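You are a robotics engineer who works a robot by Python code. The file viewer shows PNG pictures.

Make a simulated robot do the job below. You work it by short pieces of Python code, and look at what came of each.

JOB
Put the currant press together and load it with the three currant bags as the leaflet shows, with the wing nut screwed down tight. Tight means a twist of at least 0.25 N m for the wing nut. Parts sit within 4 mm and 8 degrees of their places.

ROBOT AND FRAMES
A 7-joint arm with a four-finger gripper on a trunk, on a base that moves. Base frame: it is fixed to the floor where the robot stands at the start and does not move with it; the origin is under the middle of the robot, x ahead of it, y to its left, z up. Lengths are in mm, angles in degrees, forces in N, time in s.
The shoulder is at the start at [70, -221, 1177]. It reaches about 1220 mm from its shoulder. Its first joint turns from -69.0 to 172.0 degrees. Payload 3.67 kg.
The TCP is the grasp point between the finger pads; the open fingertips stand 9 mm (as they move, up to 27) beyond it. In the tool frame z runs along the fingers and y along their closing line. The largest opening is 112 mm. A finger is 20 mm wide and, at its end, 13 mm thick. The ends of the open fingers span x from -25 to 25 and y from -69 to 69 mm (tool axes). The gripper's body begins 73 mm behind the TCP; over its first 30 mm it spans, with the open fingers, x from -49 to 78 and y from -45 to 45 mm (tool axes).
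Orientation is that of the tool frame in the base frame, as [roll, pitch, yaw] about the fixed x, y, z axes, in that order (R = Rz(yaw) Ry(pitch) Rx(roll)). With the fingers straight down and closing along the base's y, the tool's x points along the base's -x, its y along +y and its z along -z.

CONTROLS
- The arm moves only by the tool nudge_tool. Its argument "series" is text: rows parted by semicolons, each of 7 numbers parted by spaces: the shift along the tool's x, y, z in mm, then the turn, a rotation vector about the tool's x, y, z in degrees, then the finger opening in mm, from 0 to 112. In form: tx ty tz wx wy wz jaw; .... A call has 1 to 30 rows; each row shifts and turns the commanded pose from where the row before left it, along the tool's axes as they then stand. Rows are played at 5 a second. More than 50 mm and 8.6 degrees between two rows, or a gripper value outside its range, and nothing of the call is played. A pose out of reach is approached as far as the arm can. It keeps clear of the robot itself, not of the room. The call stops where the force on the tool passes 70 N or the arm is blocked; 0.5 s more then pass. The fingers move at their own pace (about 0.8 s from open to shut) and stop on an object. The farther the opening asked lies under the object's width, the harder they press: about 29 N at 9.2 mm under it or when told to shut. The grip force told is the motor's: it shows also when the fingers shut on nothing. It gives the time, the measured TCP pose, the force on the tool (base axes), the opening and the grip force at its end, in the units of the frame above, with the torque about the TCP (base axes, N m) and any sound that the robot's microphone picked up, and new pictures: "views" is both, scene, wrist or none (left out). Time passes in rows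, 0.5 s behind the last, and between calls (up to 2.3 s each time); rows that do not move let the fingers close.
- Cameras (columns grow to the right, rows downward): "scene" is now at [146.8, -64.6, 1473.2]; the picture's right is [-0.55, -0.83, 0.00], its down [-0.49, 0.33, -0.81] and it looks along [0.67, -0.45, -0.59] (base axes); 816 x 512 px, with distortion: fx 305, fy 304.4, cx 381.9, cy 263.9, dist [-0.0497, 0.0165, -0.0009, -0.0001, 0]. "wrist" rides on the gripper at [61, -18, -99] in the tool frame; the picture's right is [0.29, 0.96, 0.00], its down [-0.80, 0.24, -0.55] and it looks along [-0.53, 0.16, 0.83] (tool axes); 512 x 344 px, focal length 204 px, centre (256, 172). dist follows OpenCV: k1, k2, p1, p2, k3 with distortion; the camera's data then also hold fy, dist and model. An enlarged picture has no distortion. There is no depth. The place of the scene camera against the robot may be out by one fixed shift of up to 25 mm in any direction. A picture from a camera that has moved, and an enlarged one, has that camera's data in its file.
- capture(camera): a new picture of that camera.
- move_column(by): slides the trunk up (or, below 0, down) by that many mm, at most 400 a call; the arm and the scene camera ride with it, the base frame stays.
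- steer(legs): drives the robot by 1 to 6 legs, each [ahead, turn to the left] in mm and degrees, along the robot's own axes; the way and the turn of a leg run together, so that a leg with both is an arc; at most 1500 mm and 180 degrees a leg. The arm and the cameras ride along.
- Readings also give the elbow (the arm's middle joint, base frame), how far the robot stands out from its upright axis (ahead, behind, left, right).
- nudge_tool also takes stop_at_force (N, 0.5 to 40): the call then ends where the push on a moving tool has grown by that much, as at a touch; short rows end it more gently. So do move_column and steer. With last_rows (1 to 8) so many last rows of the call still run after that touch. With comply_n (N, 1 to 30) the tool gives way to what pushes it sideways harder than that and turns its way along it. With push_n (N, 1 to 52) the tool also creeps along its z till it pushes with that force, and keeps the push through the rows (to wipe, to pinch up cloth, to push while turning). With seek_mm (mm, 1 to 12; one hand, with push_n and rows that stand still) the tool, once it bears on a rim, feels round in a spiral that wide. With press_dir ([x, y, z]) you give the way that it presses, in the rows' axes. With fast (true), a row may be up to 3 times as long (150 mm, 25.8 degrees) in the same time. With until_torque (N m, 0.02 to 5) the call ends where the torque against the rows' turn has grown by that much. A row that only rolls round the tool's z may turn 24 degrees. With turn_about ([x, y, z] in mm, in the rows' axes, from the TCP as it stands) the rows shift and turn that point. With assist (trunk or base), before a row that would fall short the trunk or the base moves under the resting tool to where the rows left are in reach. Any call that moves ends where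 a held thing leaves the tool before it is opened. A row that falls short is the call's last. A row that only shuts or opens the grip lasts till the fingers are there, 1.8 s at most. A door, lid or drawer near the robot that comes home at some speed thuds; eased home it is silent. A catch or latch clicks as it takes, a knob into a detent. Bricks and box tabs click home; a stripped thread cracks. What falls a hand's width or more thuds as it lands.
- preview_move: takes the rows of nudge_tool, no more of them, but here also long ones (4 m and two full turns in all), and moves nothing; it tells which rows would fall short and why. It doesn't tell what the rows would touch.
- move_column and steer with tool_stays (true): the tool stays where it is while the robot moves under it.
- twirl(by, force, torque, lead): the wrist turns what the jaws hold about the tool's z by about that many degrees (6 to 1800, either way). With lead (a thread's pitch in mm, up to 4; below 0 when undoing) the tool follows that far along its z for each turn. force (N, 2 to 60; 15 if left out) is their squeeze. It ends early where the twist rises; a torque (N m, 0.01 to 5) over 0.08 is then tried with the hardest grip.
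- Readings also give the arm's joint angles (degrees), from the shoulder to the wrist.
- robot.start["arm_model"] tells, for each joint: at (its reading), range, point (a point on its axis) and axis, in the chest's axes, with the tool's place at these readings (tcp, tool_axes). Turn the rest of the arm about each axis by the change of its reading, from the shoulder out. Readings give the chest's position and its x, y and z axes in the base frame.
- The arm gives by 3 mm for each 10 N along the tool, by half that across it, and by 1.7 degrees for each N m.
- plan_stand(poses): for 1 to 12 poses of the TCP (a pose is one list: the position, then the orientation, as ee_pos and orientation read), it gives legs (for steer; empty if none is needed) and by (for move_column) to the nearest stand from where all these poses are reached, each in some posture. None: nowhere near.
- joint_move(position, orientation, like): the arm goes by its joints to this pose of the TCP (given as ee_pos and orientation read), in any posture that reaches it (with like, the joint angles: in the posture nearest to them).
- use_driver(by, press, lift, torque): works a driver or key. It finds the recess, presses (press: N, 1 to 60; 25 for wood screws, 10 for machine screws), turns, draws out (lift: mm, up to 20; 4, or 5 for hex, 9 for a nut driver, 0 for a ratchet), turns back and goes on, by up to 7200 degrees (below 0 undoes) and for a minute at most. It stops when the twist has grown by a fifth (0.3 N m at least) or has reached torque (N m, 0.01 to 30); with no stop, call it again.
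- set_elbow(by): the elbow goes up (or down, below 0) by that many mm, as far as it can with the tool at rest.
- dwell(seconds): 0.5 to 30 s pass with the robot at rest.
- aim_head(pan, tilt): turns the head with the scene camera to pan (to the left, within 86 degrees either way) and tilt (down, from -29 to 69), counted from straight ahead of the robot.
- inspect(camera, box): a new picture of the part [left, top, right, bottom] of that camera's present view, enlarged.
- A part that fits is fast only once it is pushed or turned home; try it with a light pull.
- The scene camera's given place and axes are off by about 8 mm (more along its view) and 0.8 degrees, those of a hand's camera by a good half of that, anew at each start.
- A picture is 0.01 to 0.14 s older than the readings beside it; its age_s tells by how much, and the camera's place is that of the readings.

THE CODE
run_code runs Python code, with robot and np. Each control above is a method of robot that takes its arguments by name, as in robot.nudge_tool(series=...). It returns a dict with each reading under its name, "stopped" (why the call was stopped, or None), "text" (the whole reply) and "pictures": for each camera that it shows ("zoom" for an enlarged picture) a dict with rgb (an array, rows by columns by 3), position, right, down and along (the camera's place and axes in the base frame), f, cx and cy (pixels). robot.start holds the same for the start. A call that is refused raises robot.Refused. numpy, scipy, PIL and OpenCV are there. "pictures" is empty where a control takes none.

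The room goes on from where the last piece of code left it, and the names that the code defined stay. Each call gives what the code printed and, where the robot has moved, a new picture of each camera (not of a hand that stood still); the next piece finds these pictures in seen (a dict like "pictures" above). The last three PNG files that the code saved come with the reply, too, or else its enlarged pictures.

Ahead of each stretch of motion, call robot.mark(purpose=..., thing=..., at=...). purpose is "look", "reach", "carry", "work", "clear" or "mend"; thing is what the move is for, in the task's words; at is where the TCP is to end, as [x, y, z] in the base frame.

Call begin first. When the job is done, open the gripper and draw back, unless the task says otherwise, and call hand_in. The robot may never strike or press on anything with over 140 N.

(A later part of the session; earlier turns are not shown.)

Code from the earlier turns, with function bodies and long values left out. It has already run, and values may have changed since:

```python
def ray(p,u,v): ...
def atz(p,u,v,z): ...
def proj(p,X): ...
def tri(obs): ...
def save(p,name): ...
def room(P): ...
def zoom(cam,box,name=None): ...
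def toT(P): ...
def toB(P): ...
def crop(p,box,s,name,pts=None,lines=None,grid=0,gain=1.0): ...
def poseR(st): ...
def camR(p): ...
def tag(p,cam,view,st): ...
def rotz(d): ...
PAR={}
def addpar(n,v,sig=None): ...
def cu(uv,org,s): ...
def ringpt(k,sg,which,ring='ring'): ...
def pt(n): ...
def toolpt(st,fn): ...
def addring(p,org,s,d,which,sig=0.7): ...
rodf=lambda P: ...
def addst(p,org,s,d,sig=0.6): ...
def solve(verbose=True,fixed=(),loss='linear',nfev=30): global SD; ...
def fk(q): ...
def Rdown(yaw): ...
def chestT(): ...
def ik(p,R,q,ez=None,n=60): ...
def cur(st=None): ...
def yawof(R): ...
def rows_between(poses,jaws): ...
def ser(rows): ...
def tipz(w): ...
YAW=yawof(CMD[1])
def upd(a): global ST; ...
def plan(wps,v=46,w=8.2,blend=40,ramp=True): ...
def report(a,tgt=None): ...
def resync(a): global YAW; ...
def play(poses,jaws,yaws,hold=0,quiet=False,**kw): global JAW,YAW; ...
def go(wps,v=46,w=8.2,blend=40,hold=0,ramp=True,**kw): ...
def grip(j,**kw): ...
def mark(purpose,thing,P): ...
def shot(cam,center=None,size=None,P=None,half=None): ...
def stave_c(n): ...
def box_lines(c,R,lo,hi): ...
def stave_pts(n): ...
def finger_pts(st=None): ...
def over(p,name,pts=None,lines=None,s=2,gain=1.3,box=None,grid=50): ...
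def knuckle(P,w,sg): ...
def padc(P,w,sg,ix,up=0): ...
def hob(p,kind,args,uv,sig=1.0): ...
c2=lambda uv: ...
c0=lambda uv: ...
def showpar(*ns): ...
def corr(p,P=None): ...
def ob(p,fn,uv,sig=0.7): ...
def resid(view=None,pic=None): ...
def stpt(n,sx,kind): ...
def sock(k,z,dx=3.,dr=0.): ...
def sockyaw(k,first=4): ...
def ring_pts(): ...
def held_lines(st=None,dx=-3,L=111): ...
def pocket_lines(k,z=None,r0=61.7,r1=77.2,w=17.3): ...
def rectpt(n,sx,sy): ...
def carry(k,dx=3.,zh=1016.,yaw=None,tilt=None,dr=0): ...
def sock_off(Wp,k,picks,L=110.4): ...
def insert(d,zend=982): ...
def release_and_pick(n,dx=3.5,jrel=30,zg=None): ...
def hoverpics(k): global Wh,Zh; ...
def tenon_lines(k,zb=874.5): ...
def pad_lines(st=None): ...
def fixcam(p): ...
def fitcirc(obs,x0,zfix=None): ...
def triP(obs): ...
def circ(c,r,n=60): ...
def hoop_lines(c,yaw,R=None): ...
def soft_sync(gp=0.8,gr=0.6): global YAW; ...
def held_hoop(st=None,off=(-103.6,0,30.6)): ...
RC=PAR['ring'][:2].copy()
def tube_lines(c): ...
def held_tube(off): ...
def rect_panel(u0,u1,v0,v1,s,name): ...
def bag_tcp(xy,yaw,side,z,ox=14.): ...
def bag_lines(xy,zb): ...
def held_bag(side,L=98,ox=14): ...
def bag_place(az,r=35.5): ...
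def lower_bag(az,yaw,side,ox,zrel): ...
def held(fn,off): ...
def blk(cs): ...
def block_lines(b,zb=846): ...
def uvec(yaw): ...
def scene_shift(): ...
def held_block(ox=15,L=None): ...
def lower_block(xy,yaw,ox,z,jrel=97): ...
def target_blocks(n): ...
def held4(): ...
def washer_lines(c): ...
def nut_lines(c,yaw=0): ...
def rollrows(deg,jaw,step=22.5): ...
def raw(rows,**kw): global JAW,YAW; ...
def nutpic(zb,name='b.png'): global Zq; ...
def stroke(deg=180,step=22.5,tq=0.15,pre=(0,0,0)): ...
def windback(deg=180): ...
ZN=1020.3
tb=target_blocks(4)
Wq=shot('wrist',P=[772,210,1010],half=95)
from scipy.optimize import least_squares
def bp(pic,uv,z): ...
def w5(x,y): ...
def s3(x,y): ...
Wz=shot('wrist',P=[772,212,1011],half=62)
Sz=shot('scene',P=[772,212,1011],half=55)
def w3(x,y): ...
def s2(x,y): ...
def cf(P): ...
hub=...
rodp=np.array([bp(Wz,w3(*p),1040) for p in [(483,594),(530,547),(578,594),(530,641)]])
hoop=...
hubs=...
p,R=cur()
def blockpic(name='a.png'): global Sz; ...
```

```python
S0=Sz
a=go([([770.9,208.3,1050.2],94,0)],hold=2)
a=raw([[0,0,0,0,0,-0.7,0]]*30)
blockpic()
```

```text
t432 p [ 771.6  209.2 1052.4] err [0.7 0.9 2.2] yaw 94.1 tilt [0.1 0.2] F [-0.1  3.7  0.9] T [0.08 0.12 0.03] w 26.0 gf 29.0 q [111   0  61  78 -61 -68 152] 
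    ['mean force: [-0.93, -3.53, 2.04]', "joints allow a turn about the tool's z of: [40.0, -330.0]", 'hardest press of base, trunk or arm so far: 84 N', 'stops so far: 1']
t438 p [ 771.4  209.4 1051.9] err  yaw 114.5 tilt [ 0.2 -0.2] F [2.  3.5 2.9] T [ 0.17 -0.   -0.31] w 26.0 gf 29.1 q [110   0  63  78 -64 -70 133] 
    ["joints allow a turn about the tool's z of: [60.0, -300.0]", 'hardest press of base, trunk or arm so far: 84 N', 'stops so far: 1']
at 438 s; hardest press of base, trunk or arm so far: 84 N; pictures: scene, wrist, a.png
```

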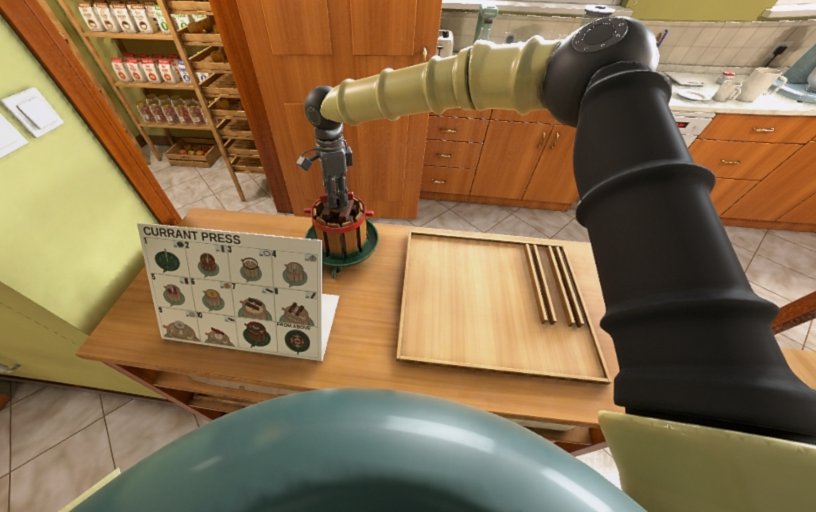

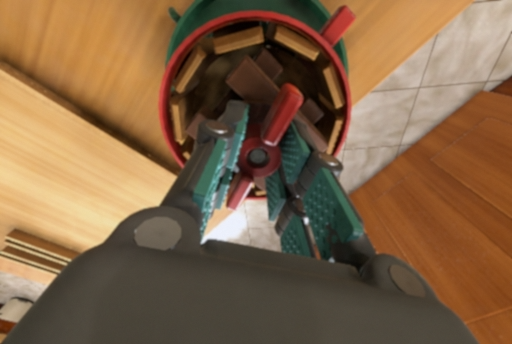

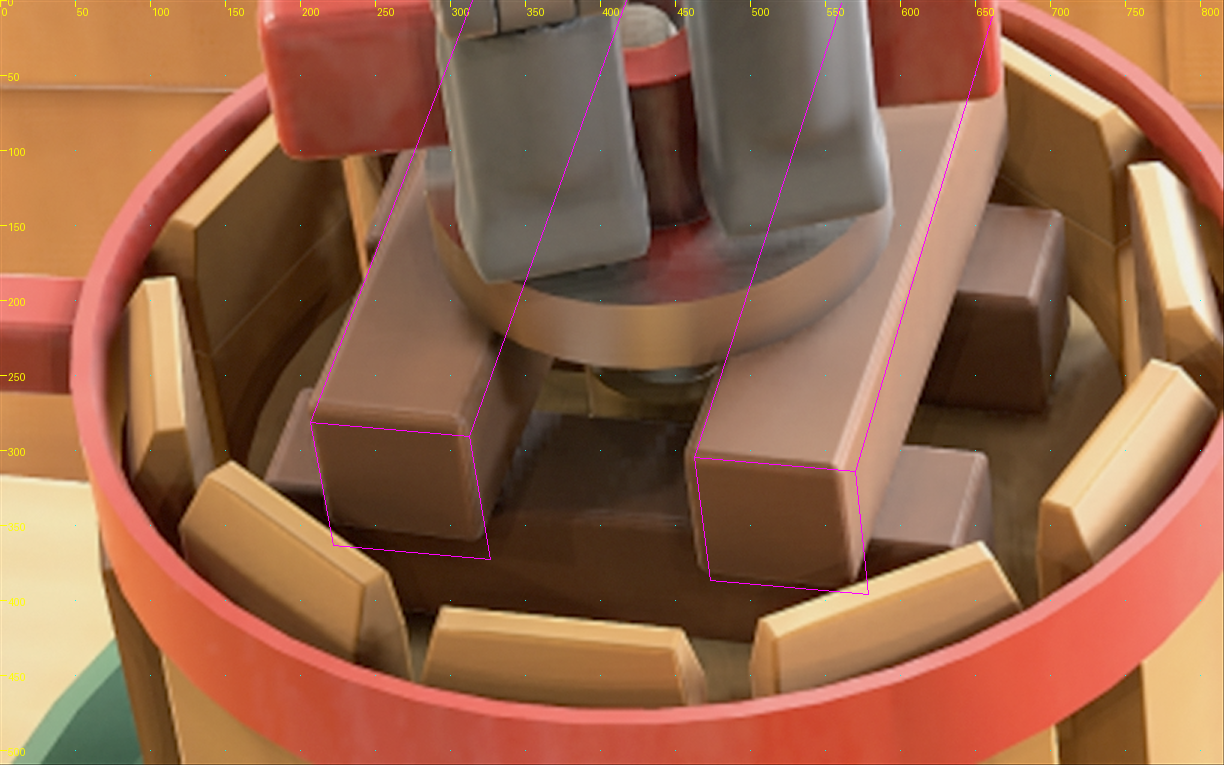

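```python
a=raw([[0,0,0,0,0,-0.6,0]]*30)
blockpic()
Wz=shot('wrist',P=[772,212,1011],half=70)
over(Wz,'b.png',[rodf(PAR)],[L for L in tb if L[0,2]==L[1,2] and (L[0,2]>1005)],gain=1.5,s=3,box=[84,0,428,344],grid=20)
```

```text
t444 p [ 771.5  209.4 1051.9] err  yaw 132.5 tilt [ 0.1 -0.1] F [3.  4.5 2.7] T [ 0.02  0.05 -0.28] w 26.5 gf 29.1 q [108   1  65  78 -66 -71 116] 
    ["joints allow a turn about the tool's z of: [60.0, -290.0]", 'hardest press of base, trunk or arm so far: 84 N', 'stops so far: 1']
at 444 s; hardest press of base, trunk or arm so far: 84 N; pictures: scene, wrist, a.png, b.png
```

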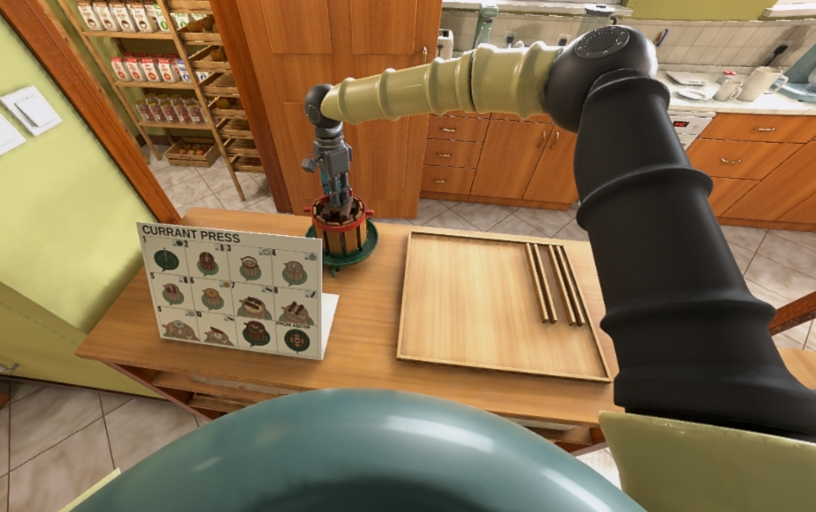

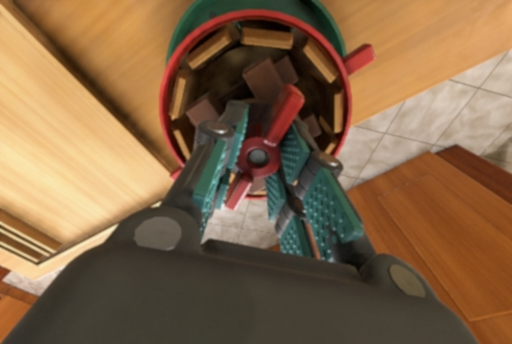

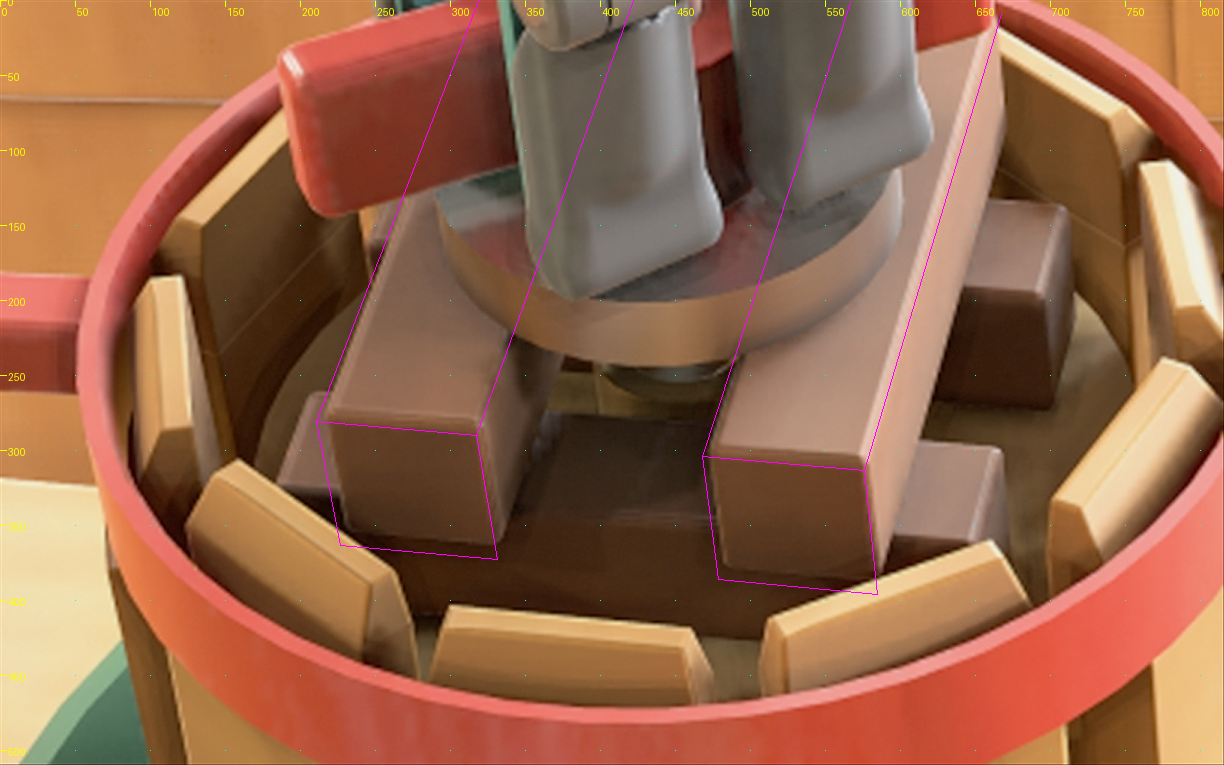

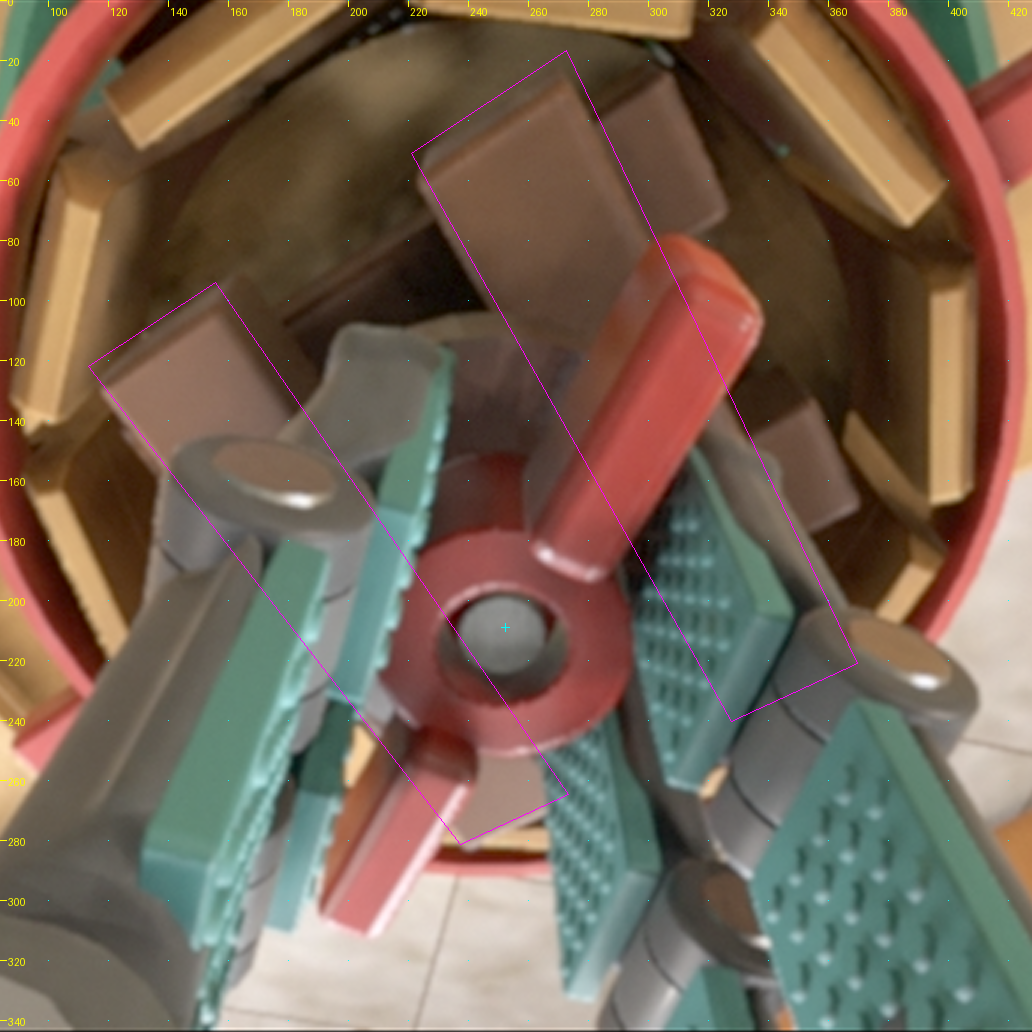

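```python
rodp=np.array([bp(Wz,w3(*p),1040) for p in [(459,635),(502,595),(545,635),(502,674)]]);print('rod',cf(rodp)[:2]-RC)
hub=np.array([bp(Wz,w3(*p),1041.8) for p in [(505,528),(440,548),(632,640),(600,712),(500,753),(430,735),(560,740)]]);print('hub',cf(hub)-[*RC,0])
for k,pts in {'+Y near':[(416,184),(568,84)],'+Y sides':[(488,310),(648,243)],'-Y near':[(99,389),(219,310)],'-Y sides':[(160,470),(286,420)],'-Y far':[(470,851),(560,812)]}.items():
    print(k,np.array([bp(Wz,w3(*p),1011.4)-RC for p in pts]).round(1).tolist())
for k,pts in {'low near +Y end':[(668,74),(729,215)],'low far +Y end':[(812,398),(861,510)]}.items():
    print(k,np.array([bp(Wz,w3(*p),991.4)-RC for p in pts]).round(1).tolist())
f=lambda x,y:(x/1.5,y/1.5)
for S,pp in ((S0,[(306,402),(455,414),(680,456),(836,474)]),(Sz,[(326,411),(480,420),(711,447),(866,457)])):
    print(np.array([bp(S,f(*p),1011.4)-RC for p in pp]).round(1).tolist())
```

```text
rod [ 0.59 -0.77]
hub [ 1.25 -1.05 14.66]
+Y near [[-42.0, 12.6], [-42.1, 32.5]]
+Y sides [[-25.7, 12.7], [-22.8, 32.9]]
-Y near [[-42.2, -34.9], [-42.3, -15.8]]
-Y sides [[-29.9, -35.2], [-27.0, -16.8]]
-Y far [[47.0, -33.3], [47.3, -16.7]]
low near +Y end [[-34.9, 44.1], [-15.9, 44.2]]
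low far +Y end [[12.9, 44.7], [33.1, 44.8]]
[[-40.9, 36.1], [-40.6, 17.5], [-44.6, -11.5], [-45.3, -31.0]]
[[-43.0, 33.2], [-42.1, 14.2], [-43.2, -14.8], [-42.5, -33.9]]
at 444 s; hardest press of base, trunk or arm so far: 84 N; pictures: none, as the robot has not moved
```

```python
mark('work','wing nut',[771.6,209.3,1051])
a=raw([[0,0,0.05,0,0,6.5,0]]*4,until_torque=0.85)
print(a['text'])
Zq=shot('scene',P=[772,210,1025],half=70)
over(Zq,'b.png',[rodf(PAR)],list(nut_lines([RC[0],RC[1],ZN],100)),box=[180,30,640,490],gain=1.1)
blockpic()
```

```text
t445 p [ 770.9  208.1 1052. ] err  yaw 107.6 tilt [0.1 0. ] F [1.9 0.7 1.5] T [ 0.07 -0.03  0.31] w 26.2 gf 28.3 q [110   0  63  78 -63 -70 140] 
    ["joints allow a turn about the tool's z of: [50.0, -310.0]", 'hardest press of base, trunk or arm so far: 84 N', 'stops so far: 1']
time_s: 445.1
ee_pos: [615.1, -717.5, 1052.0]
orientation: [-180.0, -0.1, -96.4]
wrist_force: [-2.0, 0.1, 1.5]
torque: [-0.05, 0.05, 0.31]
grip_width: 26.2
grip_force: 28.3
joint angles: [109.9, 0.1, 62.9, 77.8, -63.2, -69.6, 139.5]
elbow: [968.3, -430.5, 1425.7]
joints allow a turn about the tool's z of: [50.0, -310.0]
trunk travel left (down, up): [-711.0, 129.0]
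robot x, y, heading: [1404.1, -843.6, 154.9]
stands out: [825.0, 280.0, 300.0, 300.0]
chest position: [1401.2, -841.3, 1263.7]
chest axes: [[-0.9069, 0.4214, -0.0003], [-0.4214, -0.9069, 0.0002], [-0.0002, 0.0004, 1.0]]
head pan, tilt: [8.1, 49.9]
hardest press of base, trunk or arm so far: 84 N
stops so far: 1
at 445 s; hardest press of base, trunk or arm so far: 84 N; pictures: scene, wrist, b.png, a.png
```

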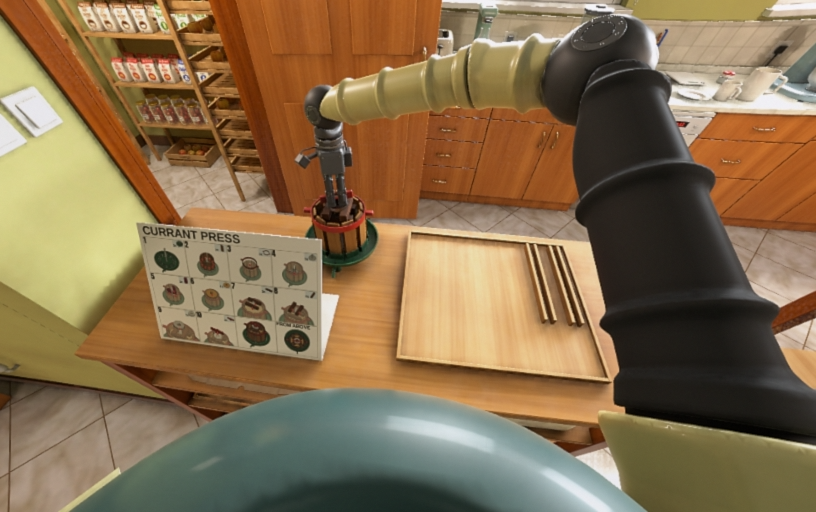

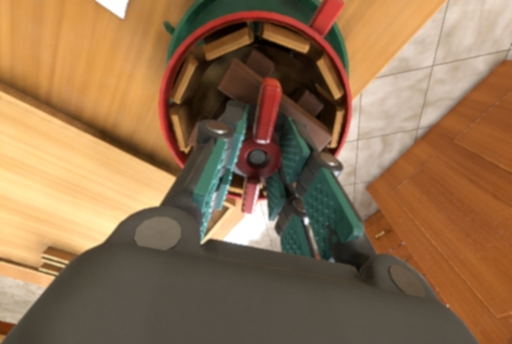

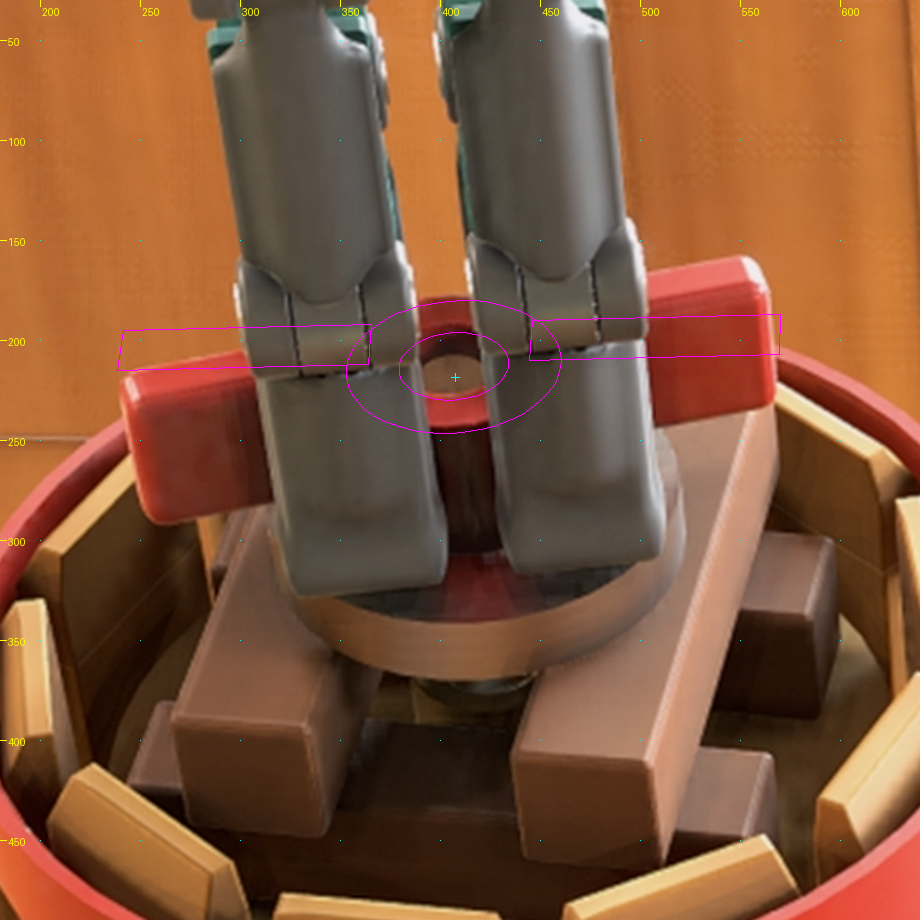

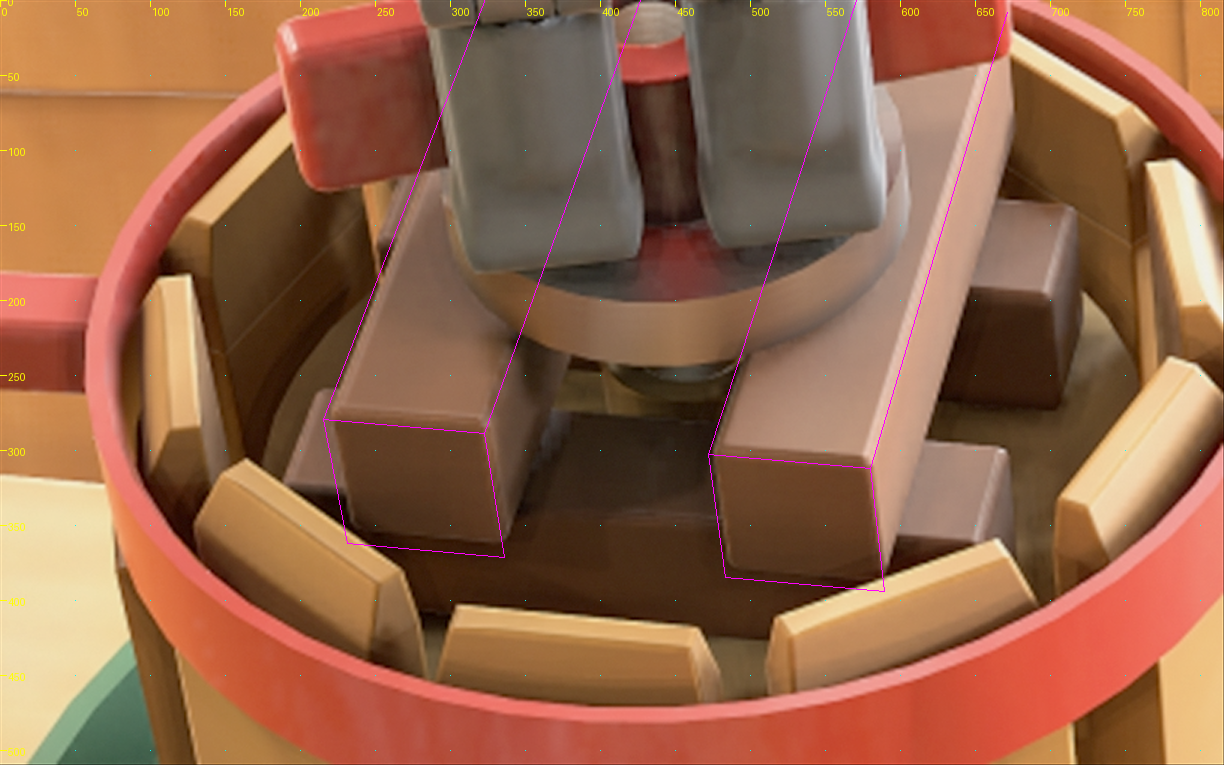

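```python
a=raw([[0,0,0.05,0,0,6.4,0]]*3,until_torque=0.35)
print(a['text'])
Zq=shot('scene',P=[772,210,1025],half=70)
over(Zq,'b.png',[rodf(PAR)],list(nut_lines([RC[0],RC[1],ZN],96)),box=[180,30,640,490],gain=1.1)
blockpic()
```

```text
t446 p [ 770.8  208.1 1051.7] err  yaw 88.5 tilt [ 0.3 -0.2] F [3.4 1.3 3.6] T [ 0.   -0.08  0.46] w 26.3 gf 28.3 q [112  -1  60  78 -60 -67 158] 
    ["joints allow a turn about the tool's z of: [30.0, -330.0]", 'hardest press of base, trunk or arm so far: 84 N', 'stops so far: 1']
time_s: 446.0
ee_pos: [615.2, -717.6, 1051.7]
orientation: [179.8, -0.3, -115.5]
wrist_force: [-3.6, 0.2, 3.6]
torque: [0.03, 0.07, 0.46]
grip_width: 26.3
grip_force: 28.3
joint angles: [111.7, -0.8, 60.2, 78.0, -60.3, -67.4, 157.5]
elbow: [969.9, -442.0, 1437.4]
joints allow a turn about the tool's z of: [30.0, -330.0]
trunk travel left (down, up): [-711.0, 129.0]
robot x, y, heading: [1404.1, -843.6, 154.9]
stands out: [824.0, 280.0, 308.0, 300.0]
chest position: [1401.6, -841.1, 1262.8]
chest axes: [[-0.9068, 0.4215, -0.0001], [-0.4215, -0.9068, -0.0001], [-0.0002, -0.0001, 1.0]]
head pan, tilt: [8.1, 49.9]
hardest press of base, trunk or arm so far: 84 N
stops so far: 1
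at 446 s; hardest press of base, trunk or arm so far: 84 N; pictures: scene, wrist, b.png, a.png
```

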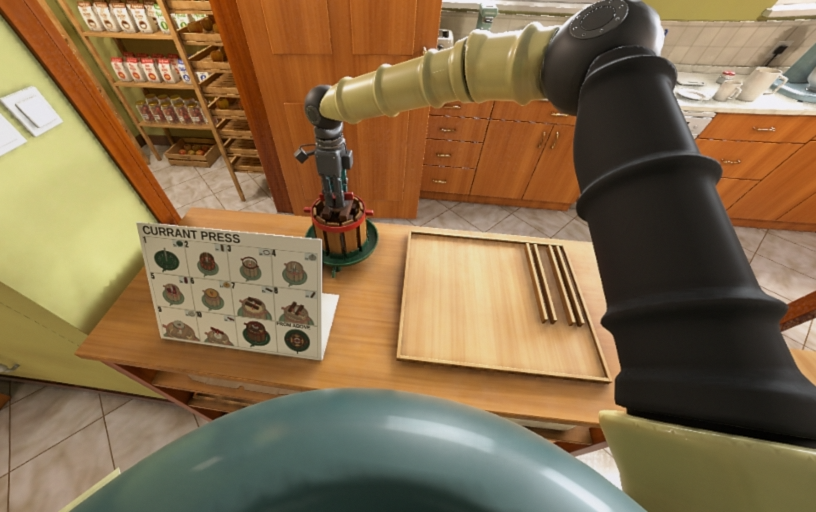

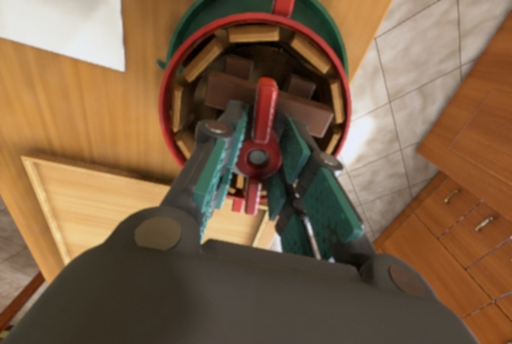

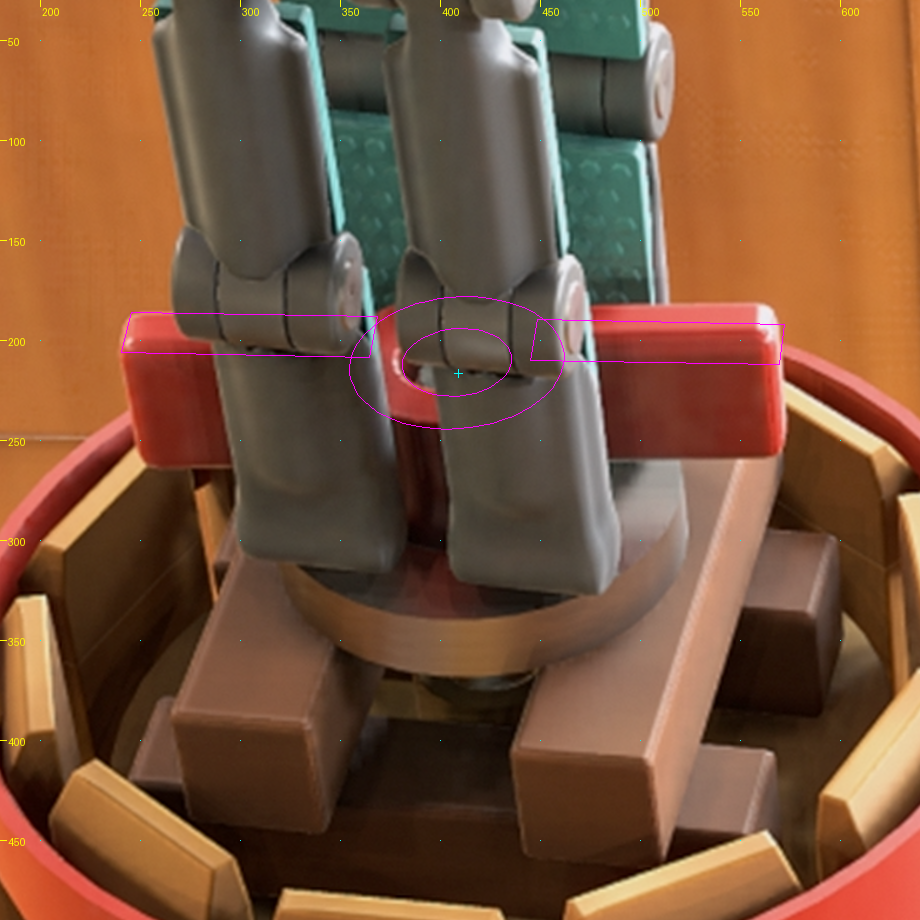

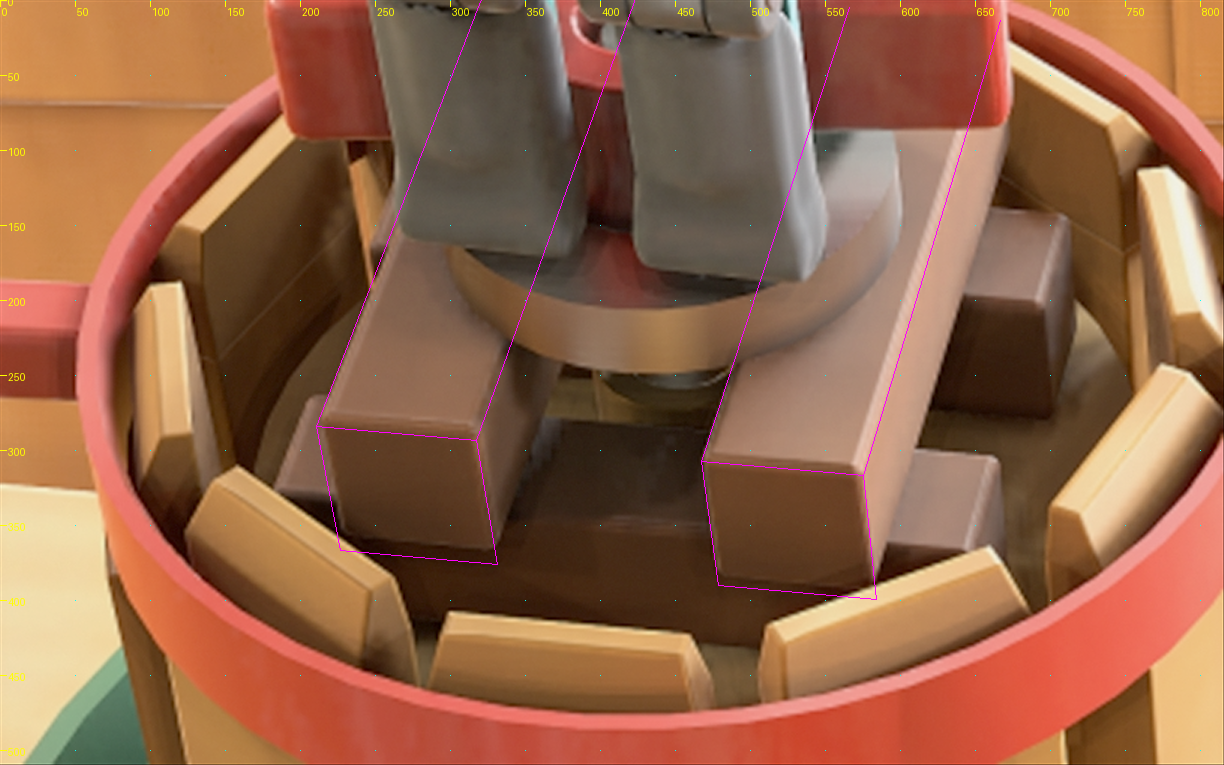

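```python
mark('clear','wing nut',[745,205,1215])
a=raw([[0,0,0,0,0,0,44]])
a=go([([771.0,208.5,1100],YAW,50),([745,205,1215],YAW,70)])
Wz=shot('wrist',P=[772,212,1011],half=62)
over(Wz,'b.png',None,None,gain=1.6,s=3,box=[84,0,428,344],grid=20)
Zq=shot('scene',P=[772,210,1010],half=85)
over(Zq,'a.png',[rodf(PAR)],list(tb)+hoop_lines([RC[0],RC[1],976.5],90.2),box=[100,100,716,512],gain=1.2)
Z2=shot('scene',P=[772,210,930],half=150)
over(Z2,'c.png',None,None,box=[130,0,690,512],gain=1.2)
```

```text
t447 p [ 770.8  209.4 1051. ] err  yaw 88.5 tilt [ 0.3 -0.1] F [-0.  -0.4  1.2] T [-0.01  0.01  0.  ] w 43.7 gf 0.1 q [112  -1  60  78 -60 -67 158] 
    ['mean force: [-0.28, -0.18, 0.14]', "joints allow a turn about the tool's z of: [30.0, -330.0]", 'hardest press of base, trunk or arm so far: 84 N', 'stops so far: 1']
t448 p [ 745.4  204.7 1214.8] err [ 0.4 -0.3 -0.2] yaw 88.1 tilt [0.  0.3] F [ 0.4 -0.2  0.3] T [0.   0.02 0.03] w 69.5 gf 0.1 q [122   2  66  79 -54 -77 157] 
    ["joints allow a turn about the tool's z of: [30.0, -330.0]", 'hardest press of base, trunk or arm so far: 84 N', 'stops so far: 1']
at 448 s; hardest press of base, trunk or arm so far: 84 N; pictures: scene, wrist, b.png, a.png, c.png
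```

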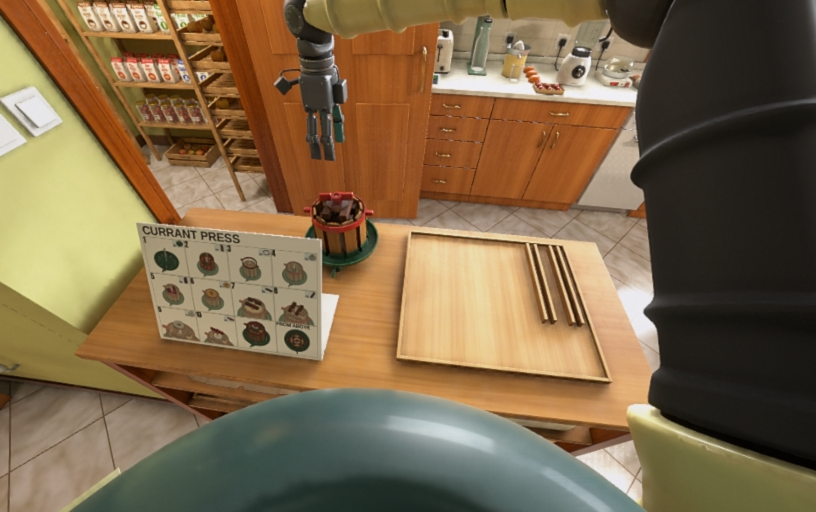

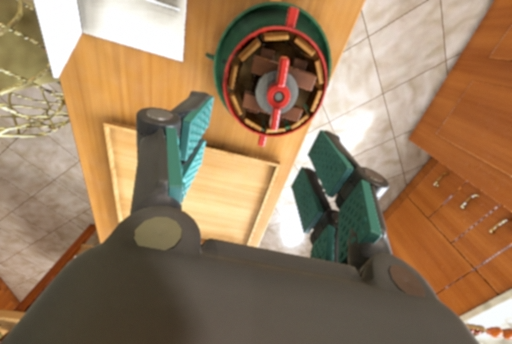

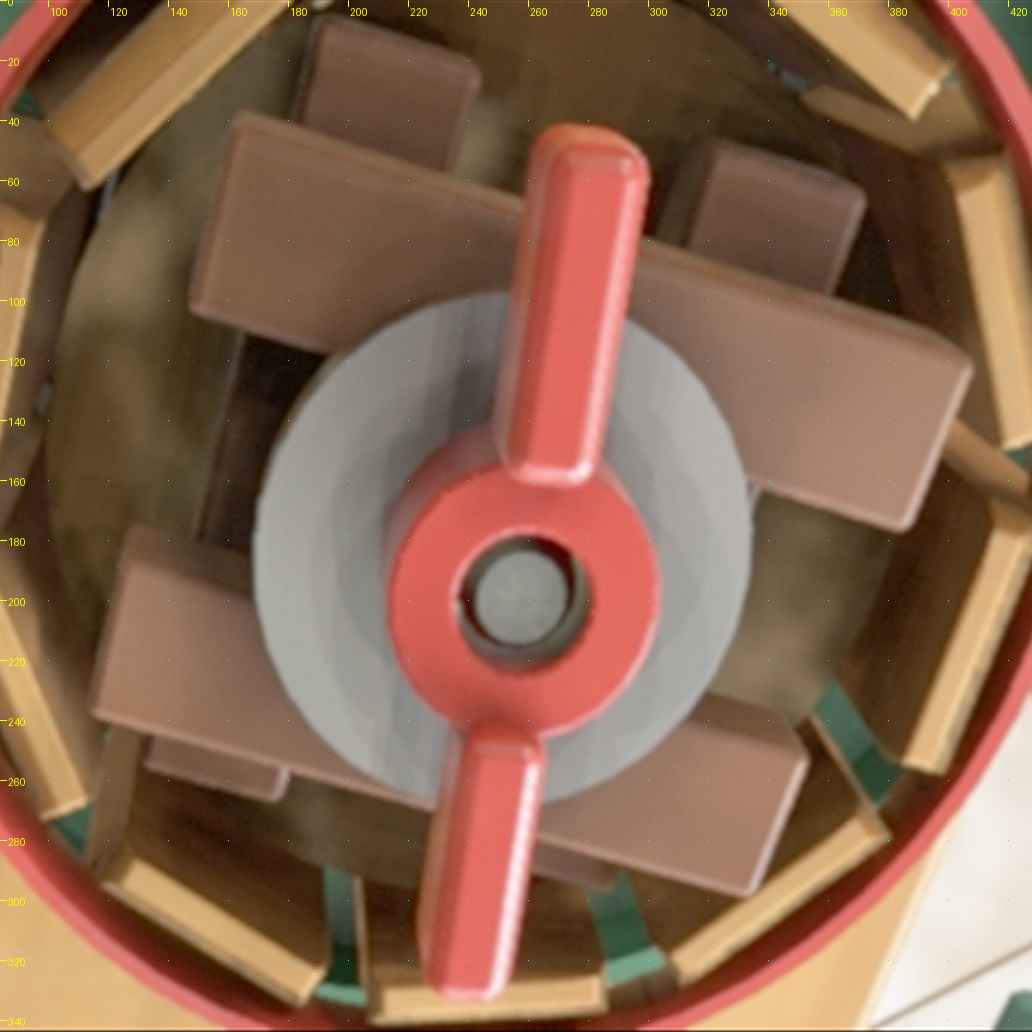

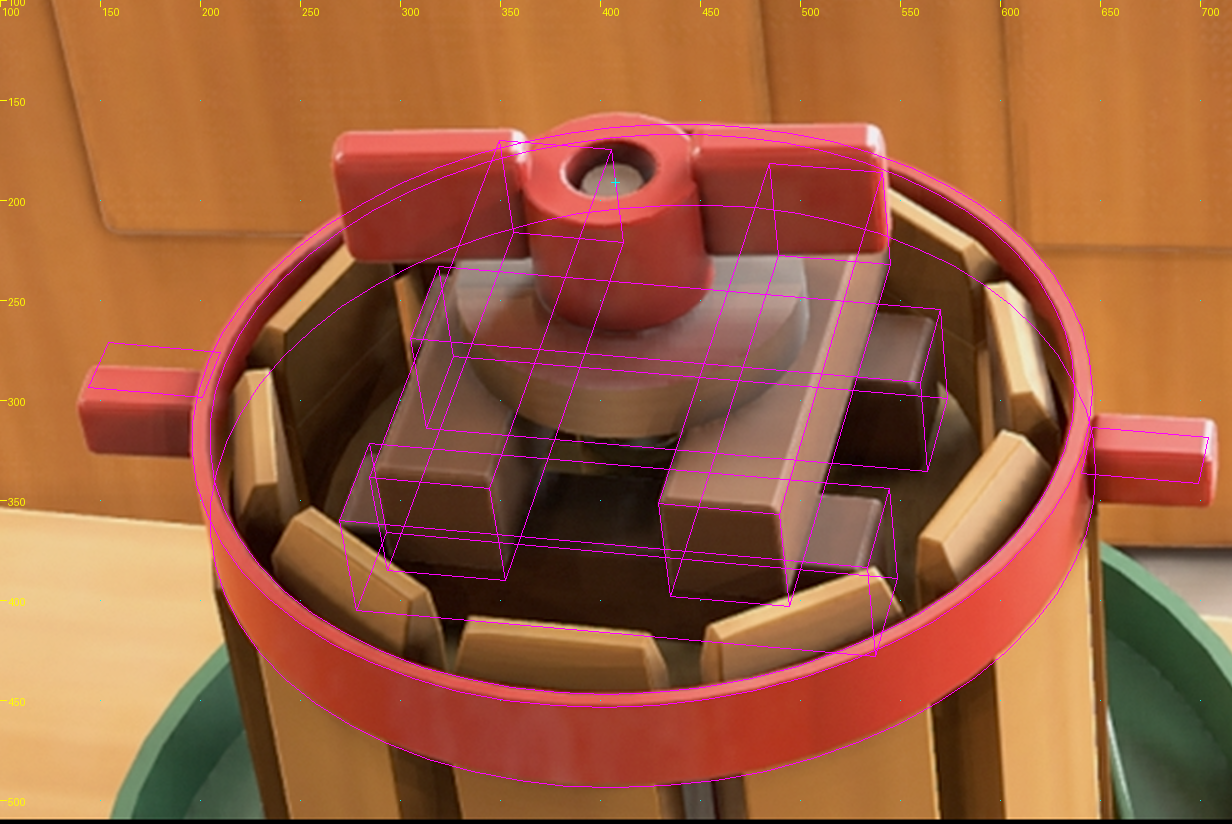

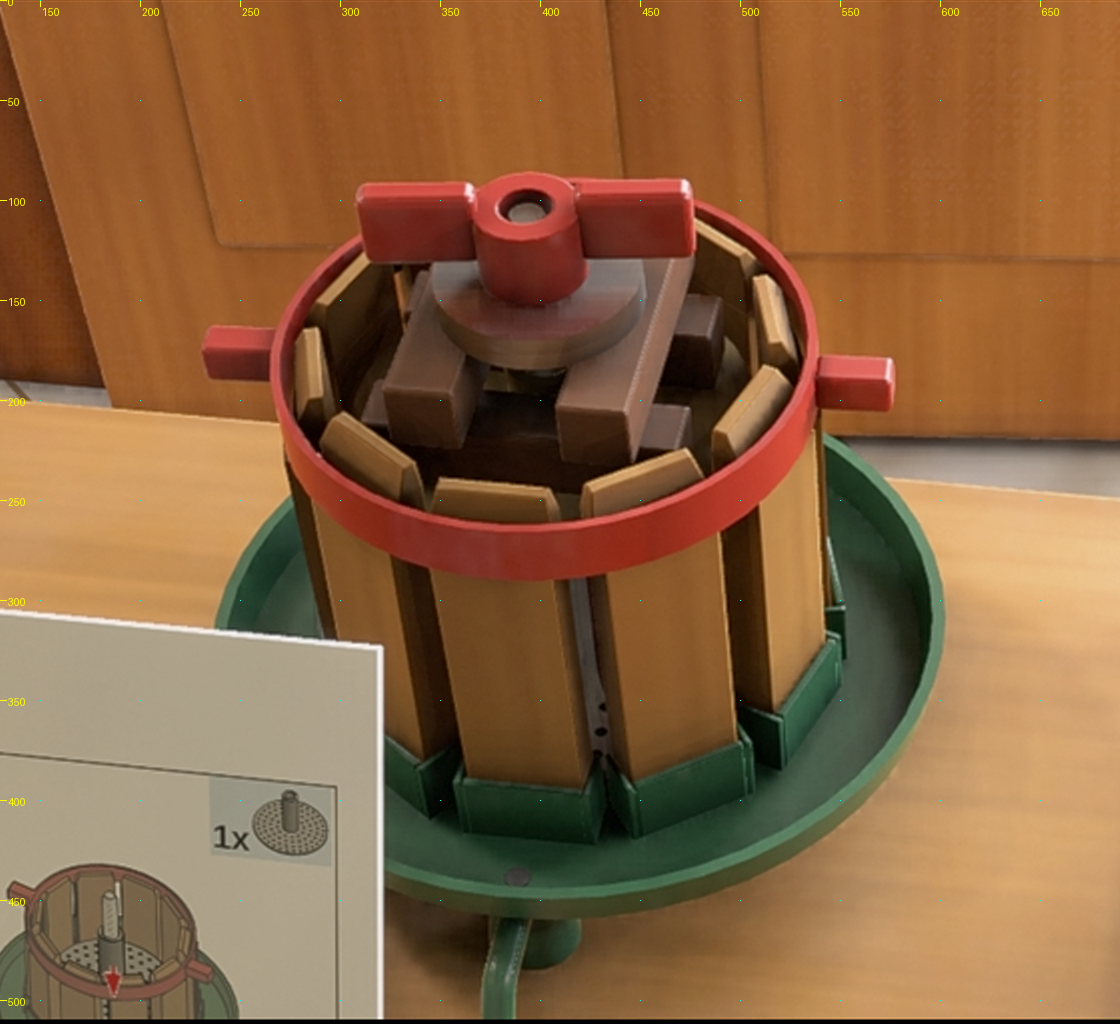

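```python
rodp=np.array([bp(Wz,w3(*p),1040) for p in [(473,597),(521,549),(568,597),(521,645)]]);ax=cf(rodp)[:2];print('rod',ax-RC)
hub=np.array([bp(Wz,w3(*p),1041.8) for p in [(389,600),(408,535),(450,488),(630,515),(660,590),(642,668),(590,720),(432,702),(399,650)]]);print('hub',cf(hub)-[*ax,0])
wa=np.array([bp(Wz,w3(*p),1019.4) for p in [(253,550),(290,420),(400,320),(690,380),(752,530),(715,680),(600,785),(330,730)]]);print('washer',cf(wa)-[*ax,0])
for k,pts in {'+Y':[(232,123),(976,365),(906,535),(188,310)],'-Y':[(121,558),(810,758),(751,900),(91,712)]}.items():
    P=np.array([bp(Wz,w3(*p),1011.4) for p in pts]); d=(P[1]+P[2]-P[0]-P[3])/2
    print(k,'c-axis',(P.mean(0)-ax).round(1),'len',np.linalg.norm(d).round(1),'yaw',np.degrees(np.arctan2(d[1],d[0])).round(1))
for k,pts in {'low near +Y end':[(318,22),(483,74)],'low near -Y end':[(144,766),(279,803)],'low far +Y end':[(716,150),(866,200)],'low far -Y corner':[(612,892)]}.items():
    print(k,np.array([bp(Wz,w3(*p),991.4)-ax for p in pts]).round(1).tolist())
over(shot('scene',center=(235,290),size=150),'a.png',None,None,gain=1.1,s=1.5,grid=1000)
```

```text
rod [-1.68  0.21]
hub [ 0.44 -0.25 14.78]
washer [ 0.   -1.07 29.14]
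+Y c-axis [ 2.2 23.6] len 89.5 yaw -0.6
-Y c-axis [  1.3 -24. ] len 89.2 yaw -0.4
low near +Y end [[-35.5, 44.7], [-15.5, 44.8]]
low near -Y end [[-34.3, -44.2], [-15.4, -44.2]]
low far +Y end [[13.5, 44.7], [32.7, 44.5]]
low far -Y corner [[32.6, -43.9]]
at 448 s; hardest press of base, trunk or arm so far: 84 N; pictures: a.png
```

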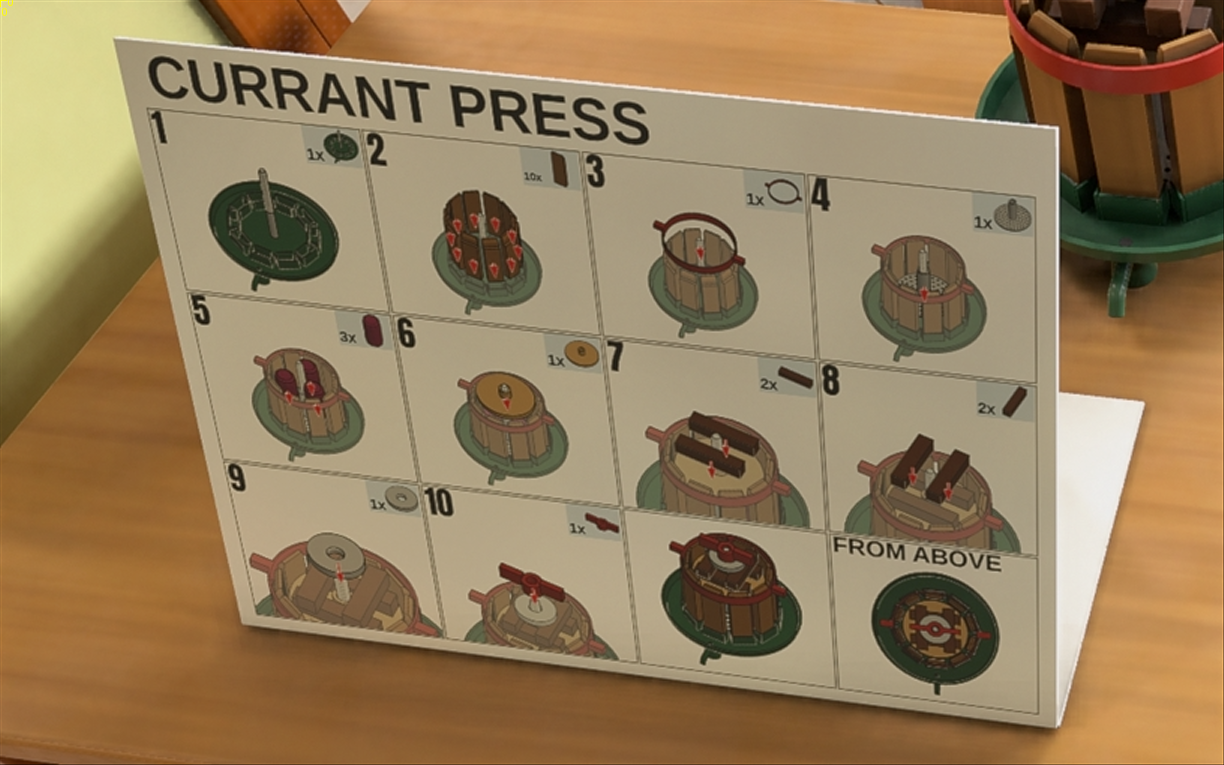

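Request:
hand_in()

```text
Handed in.
```

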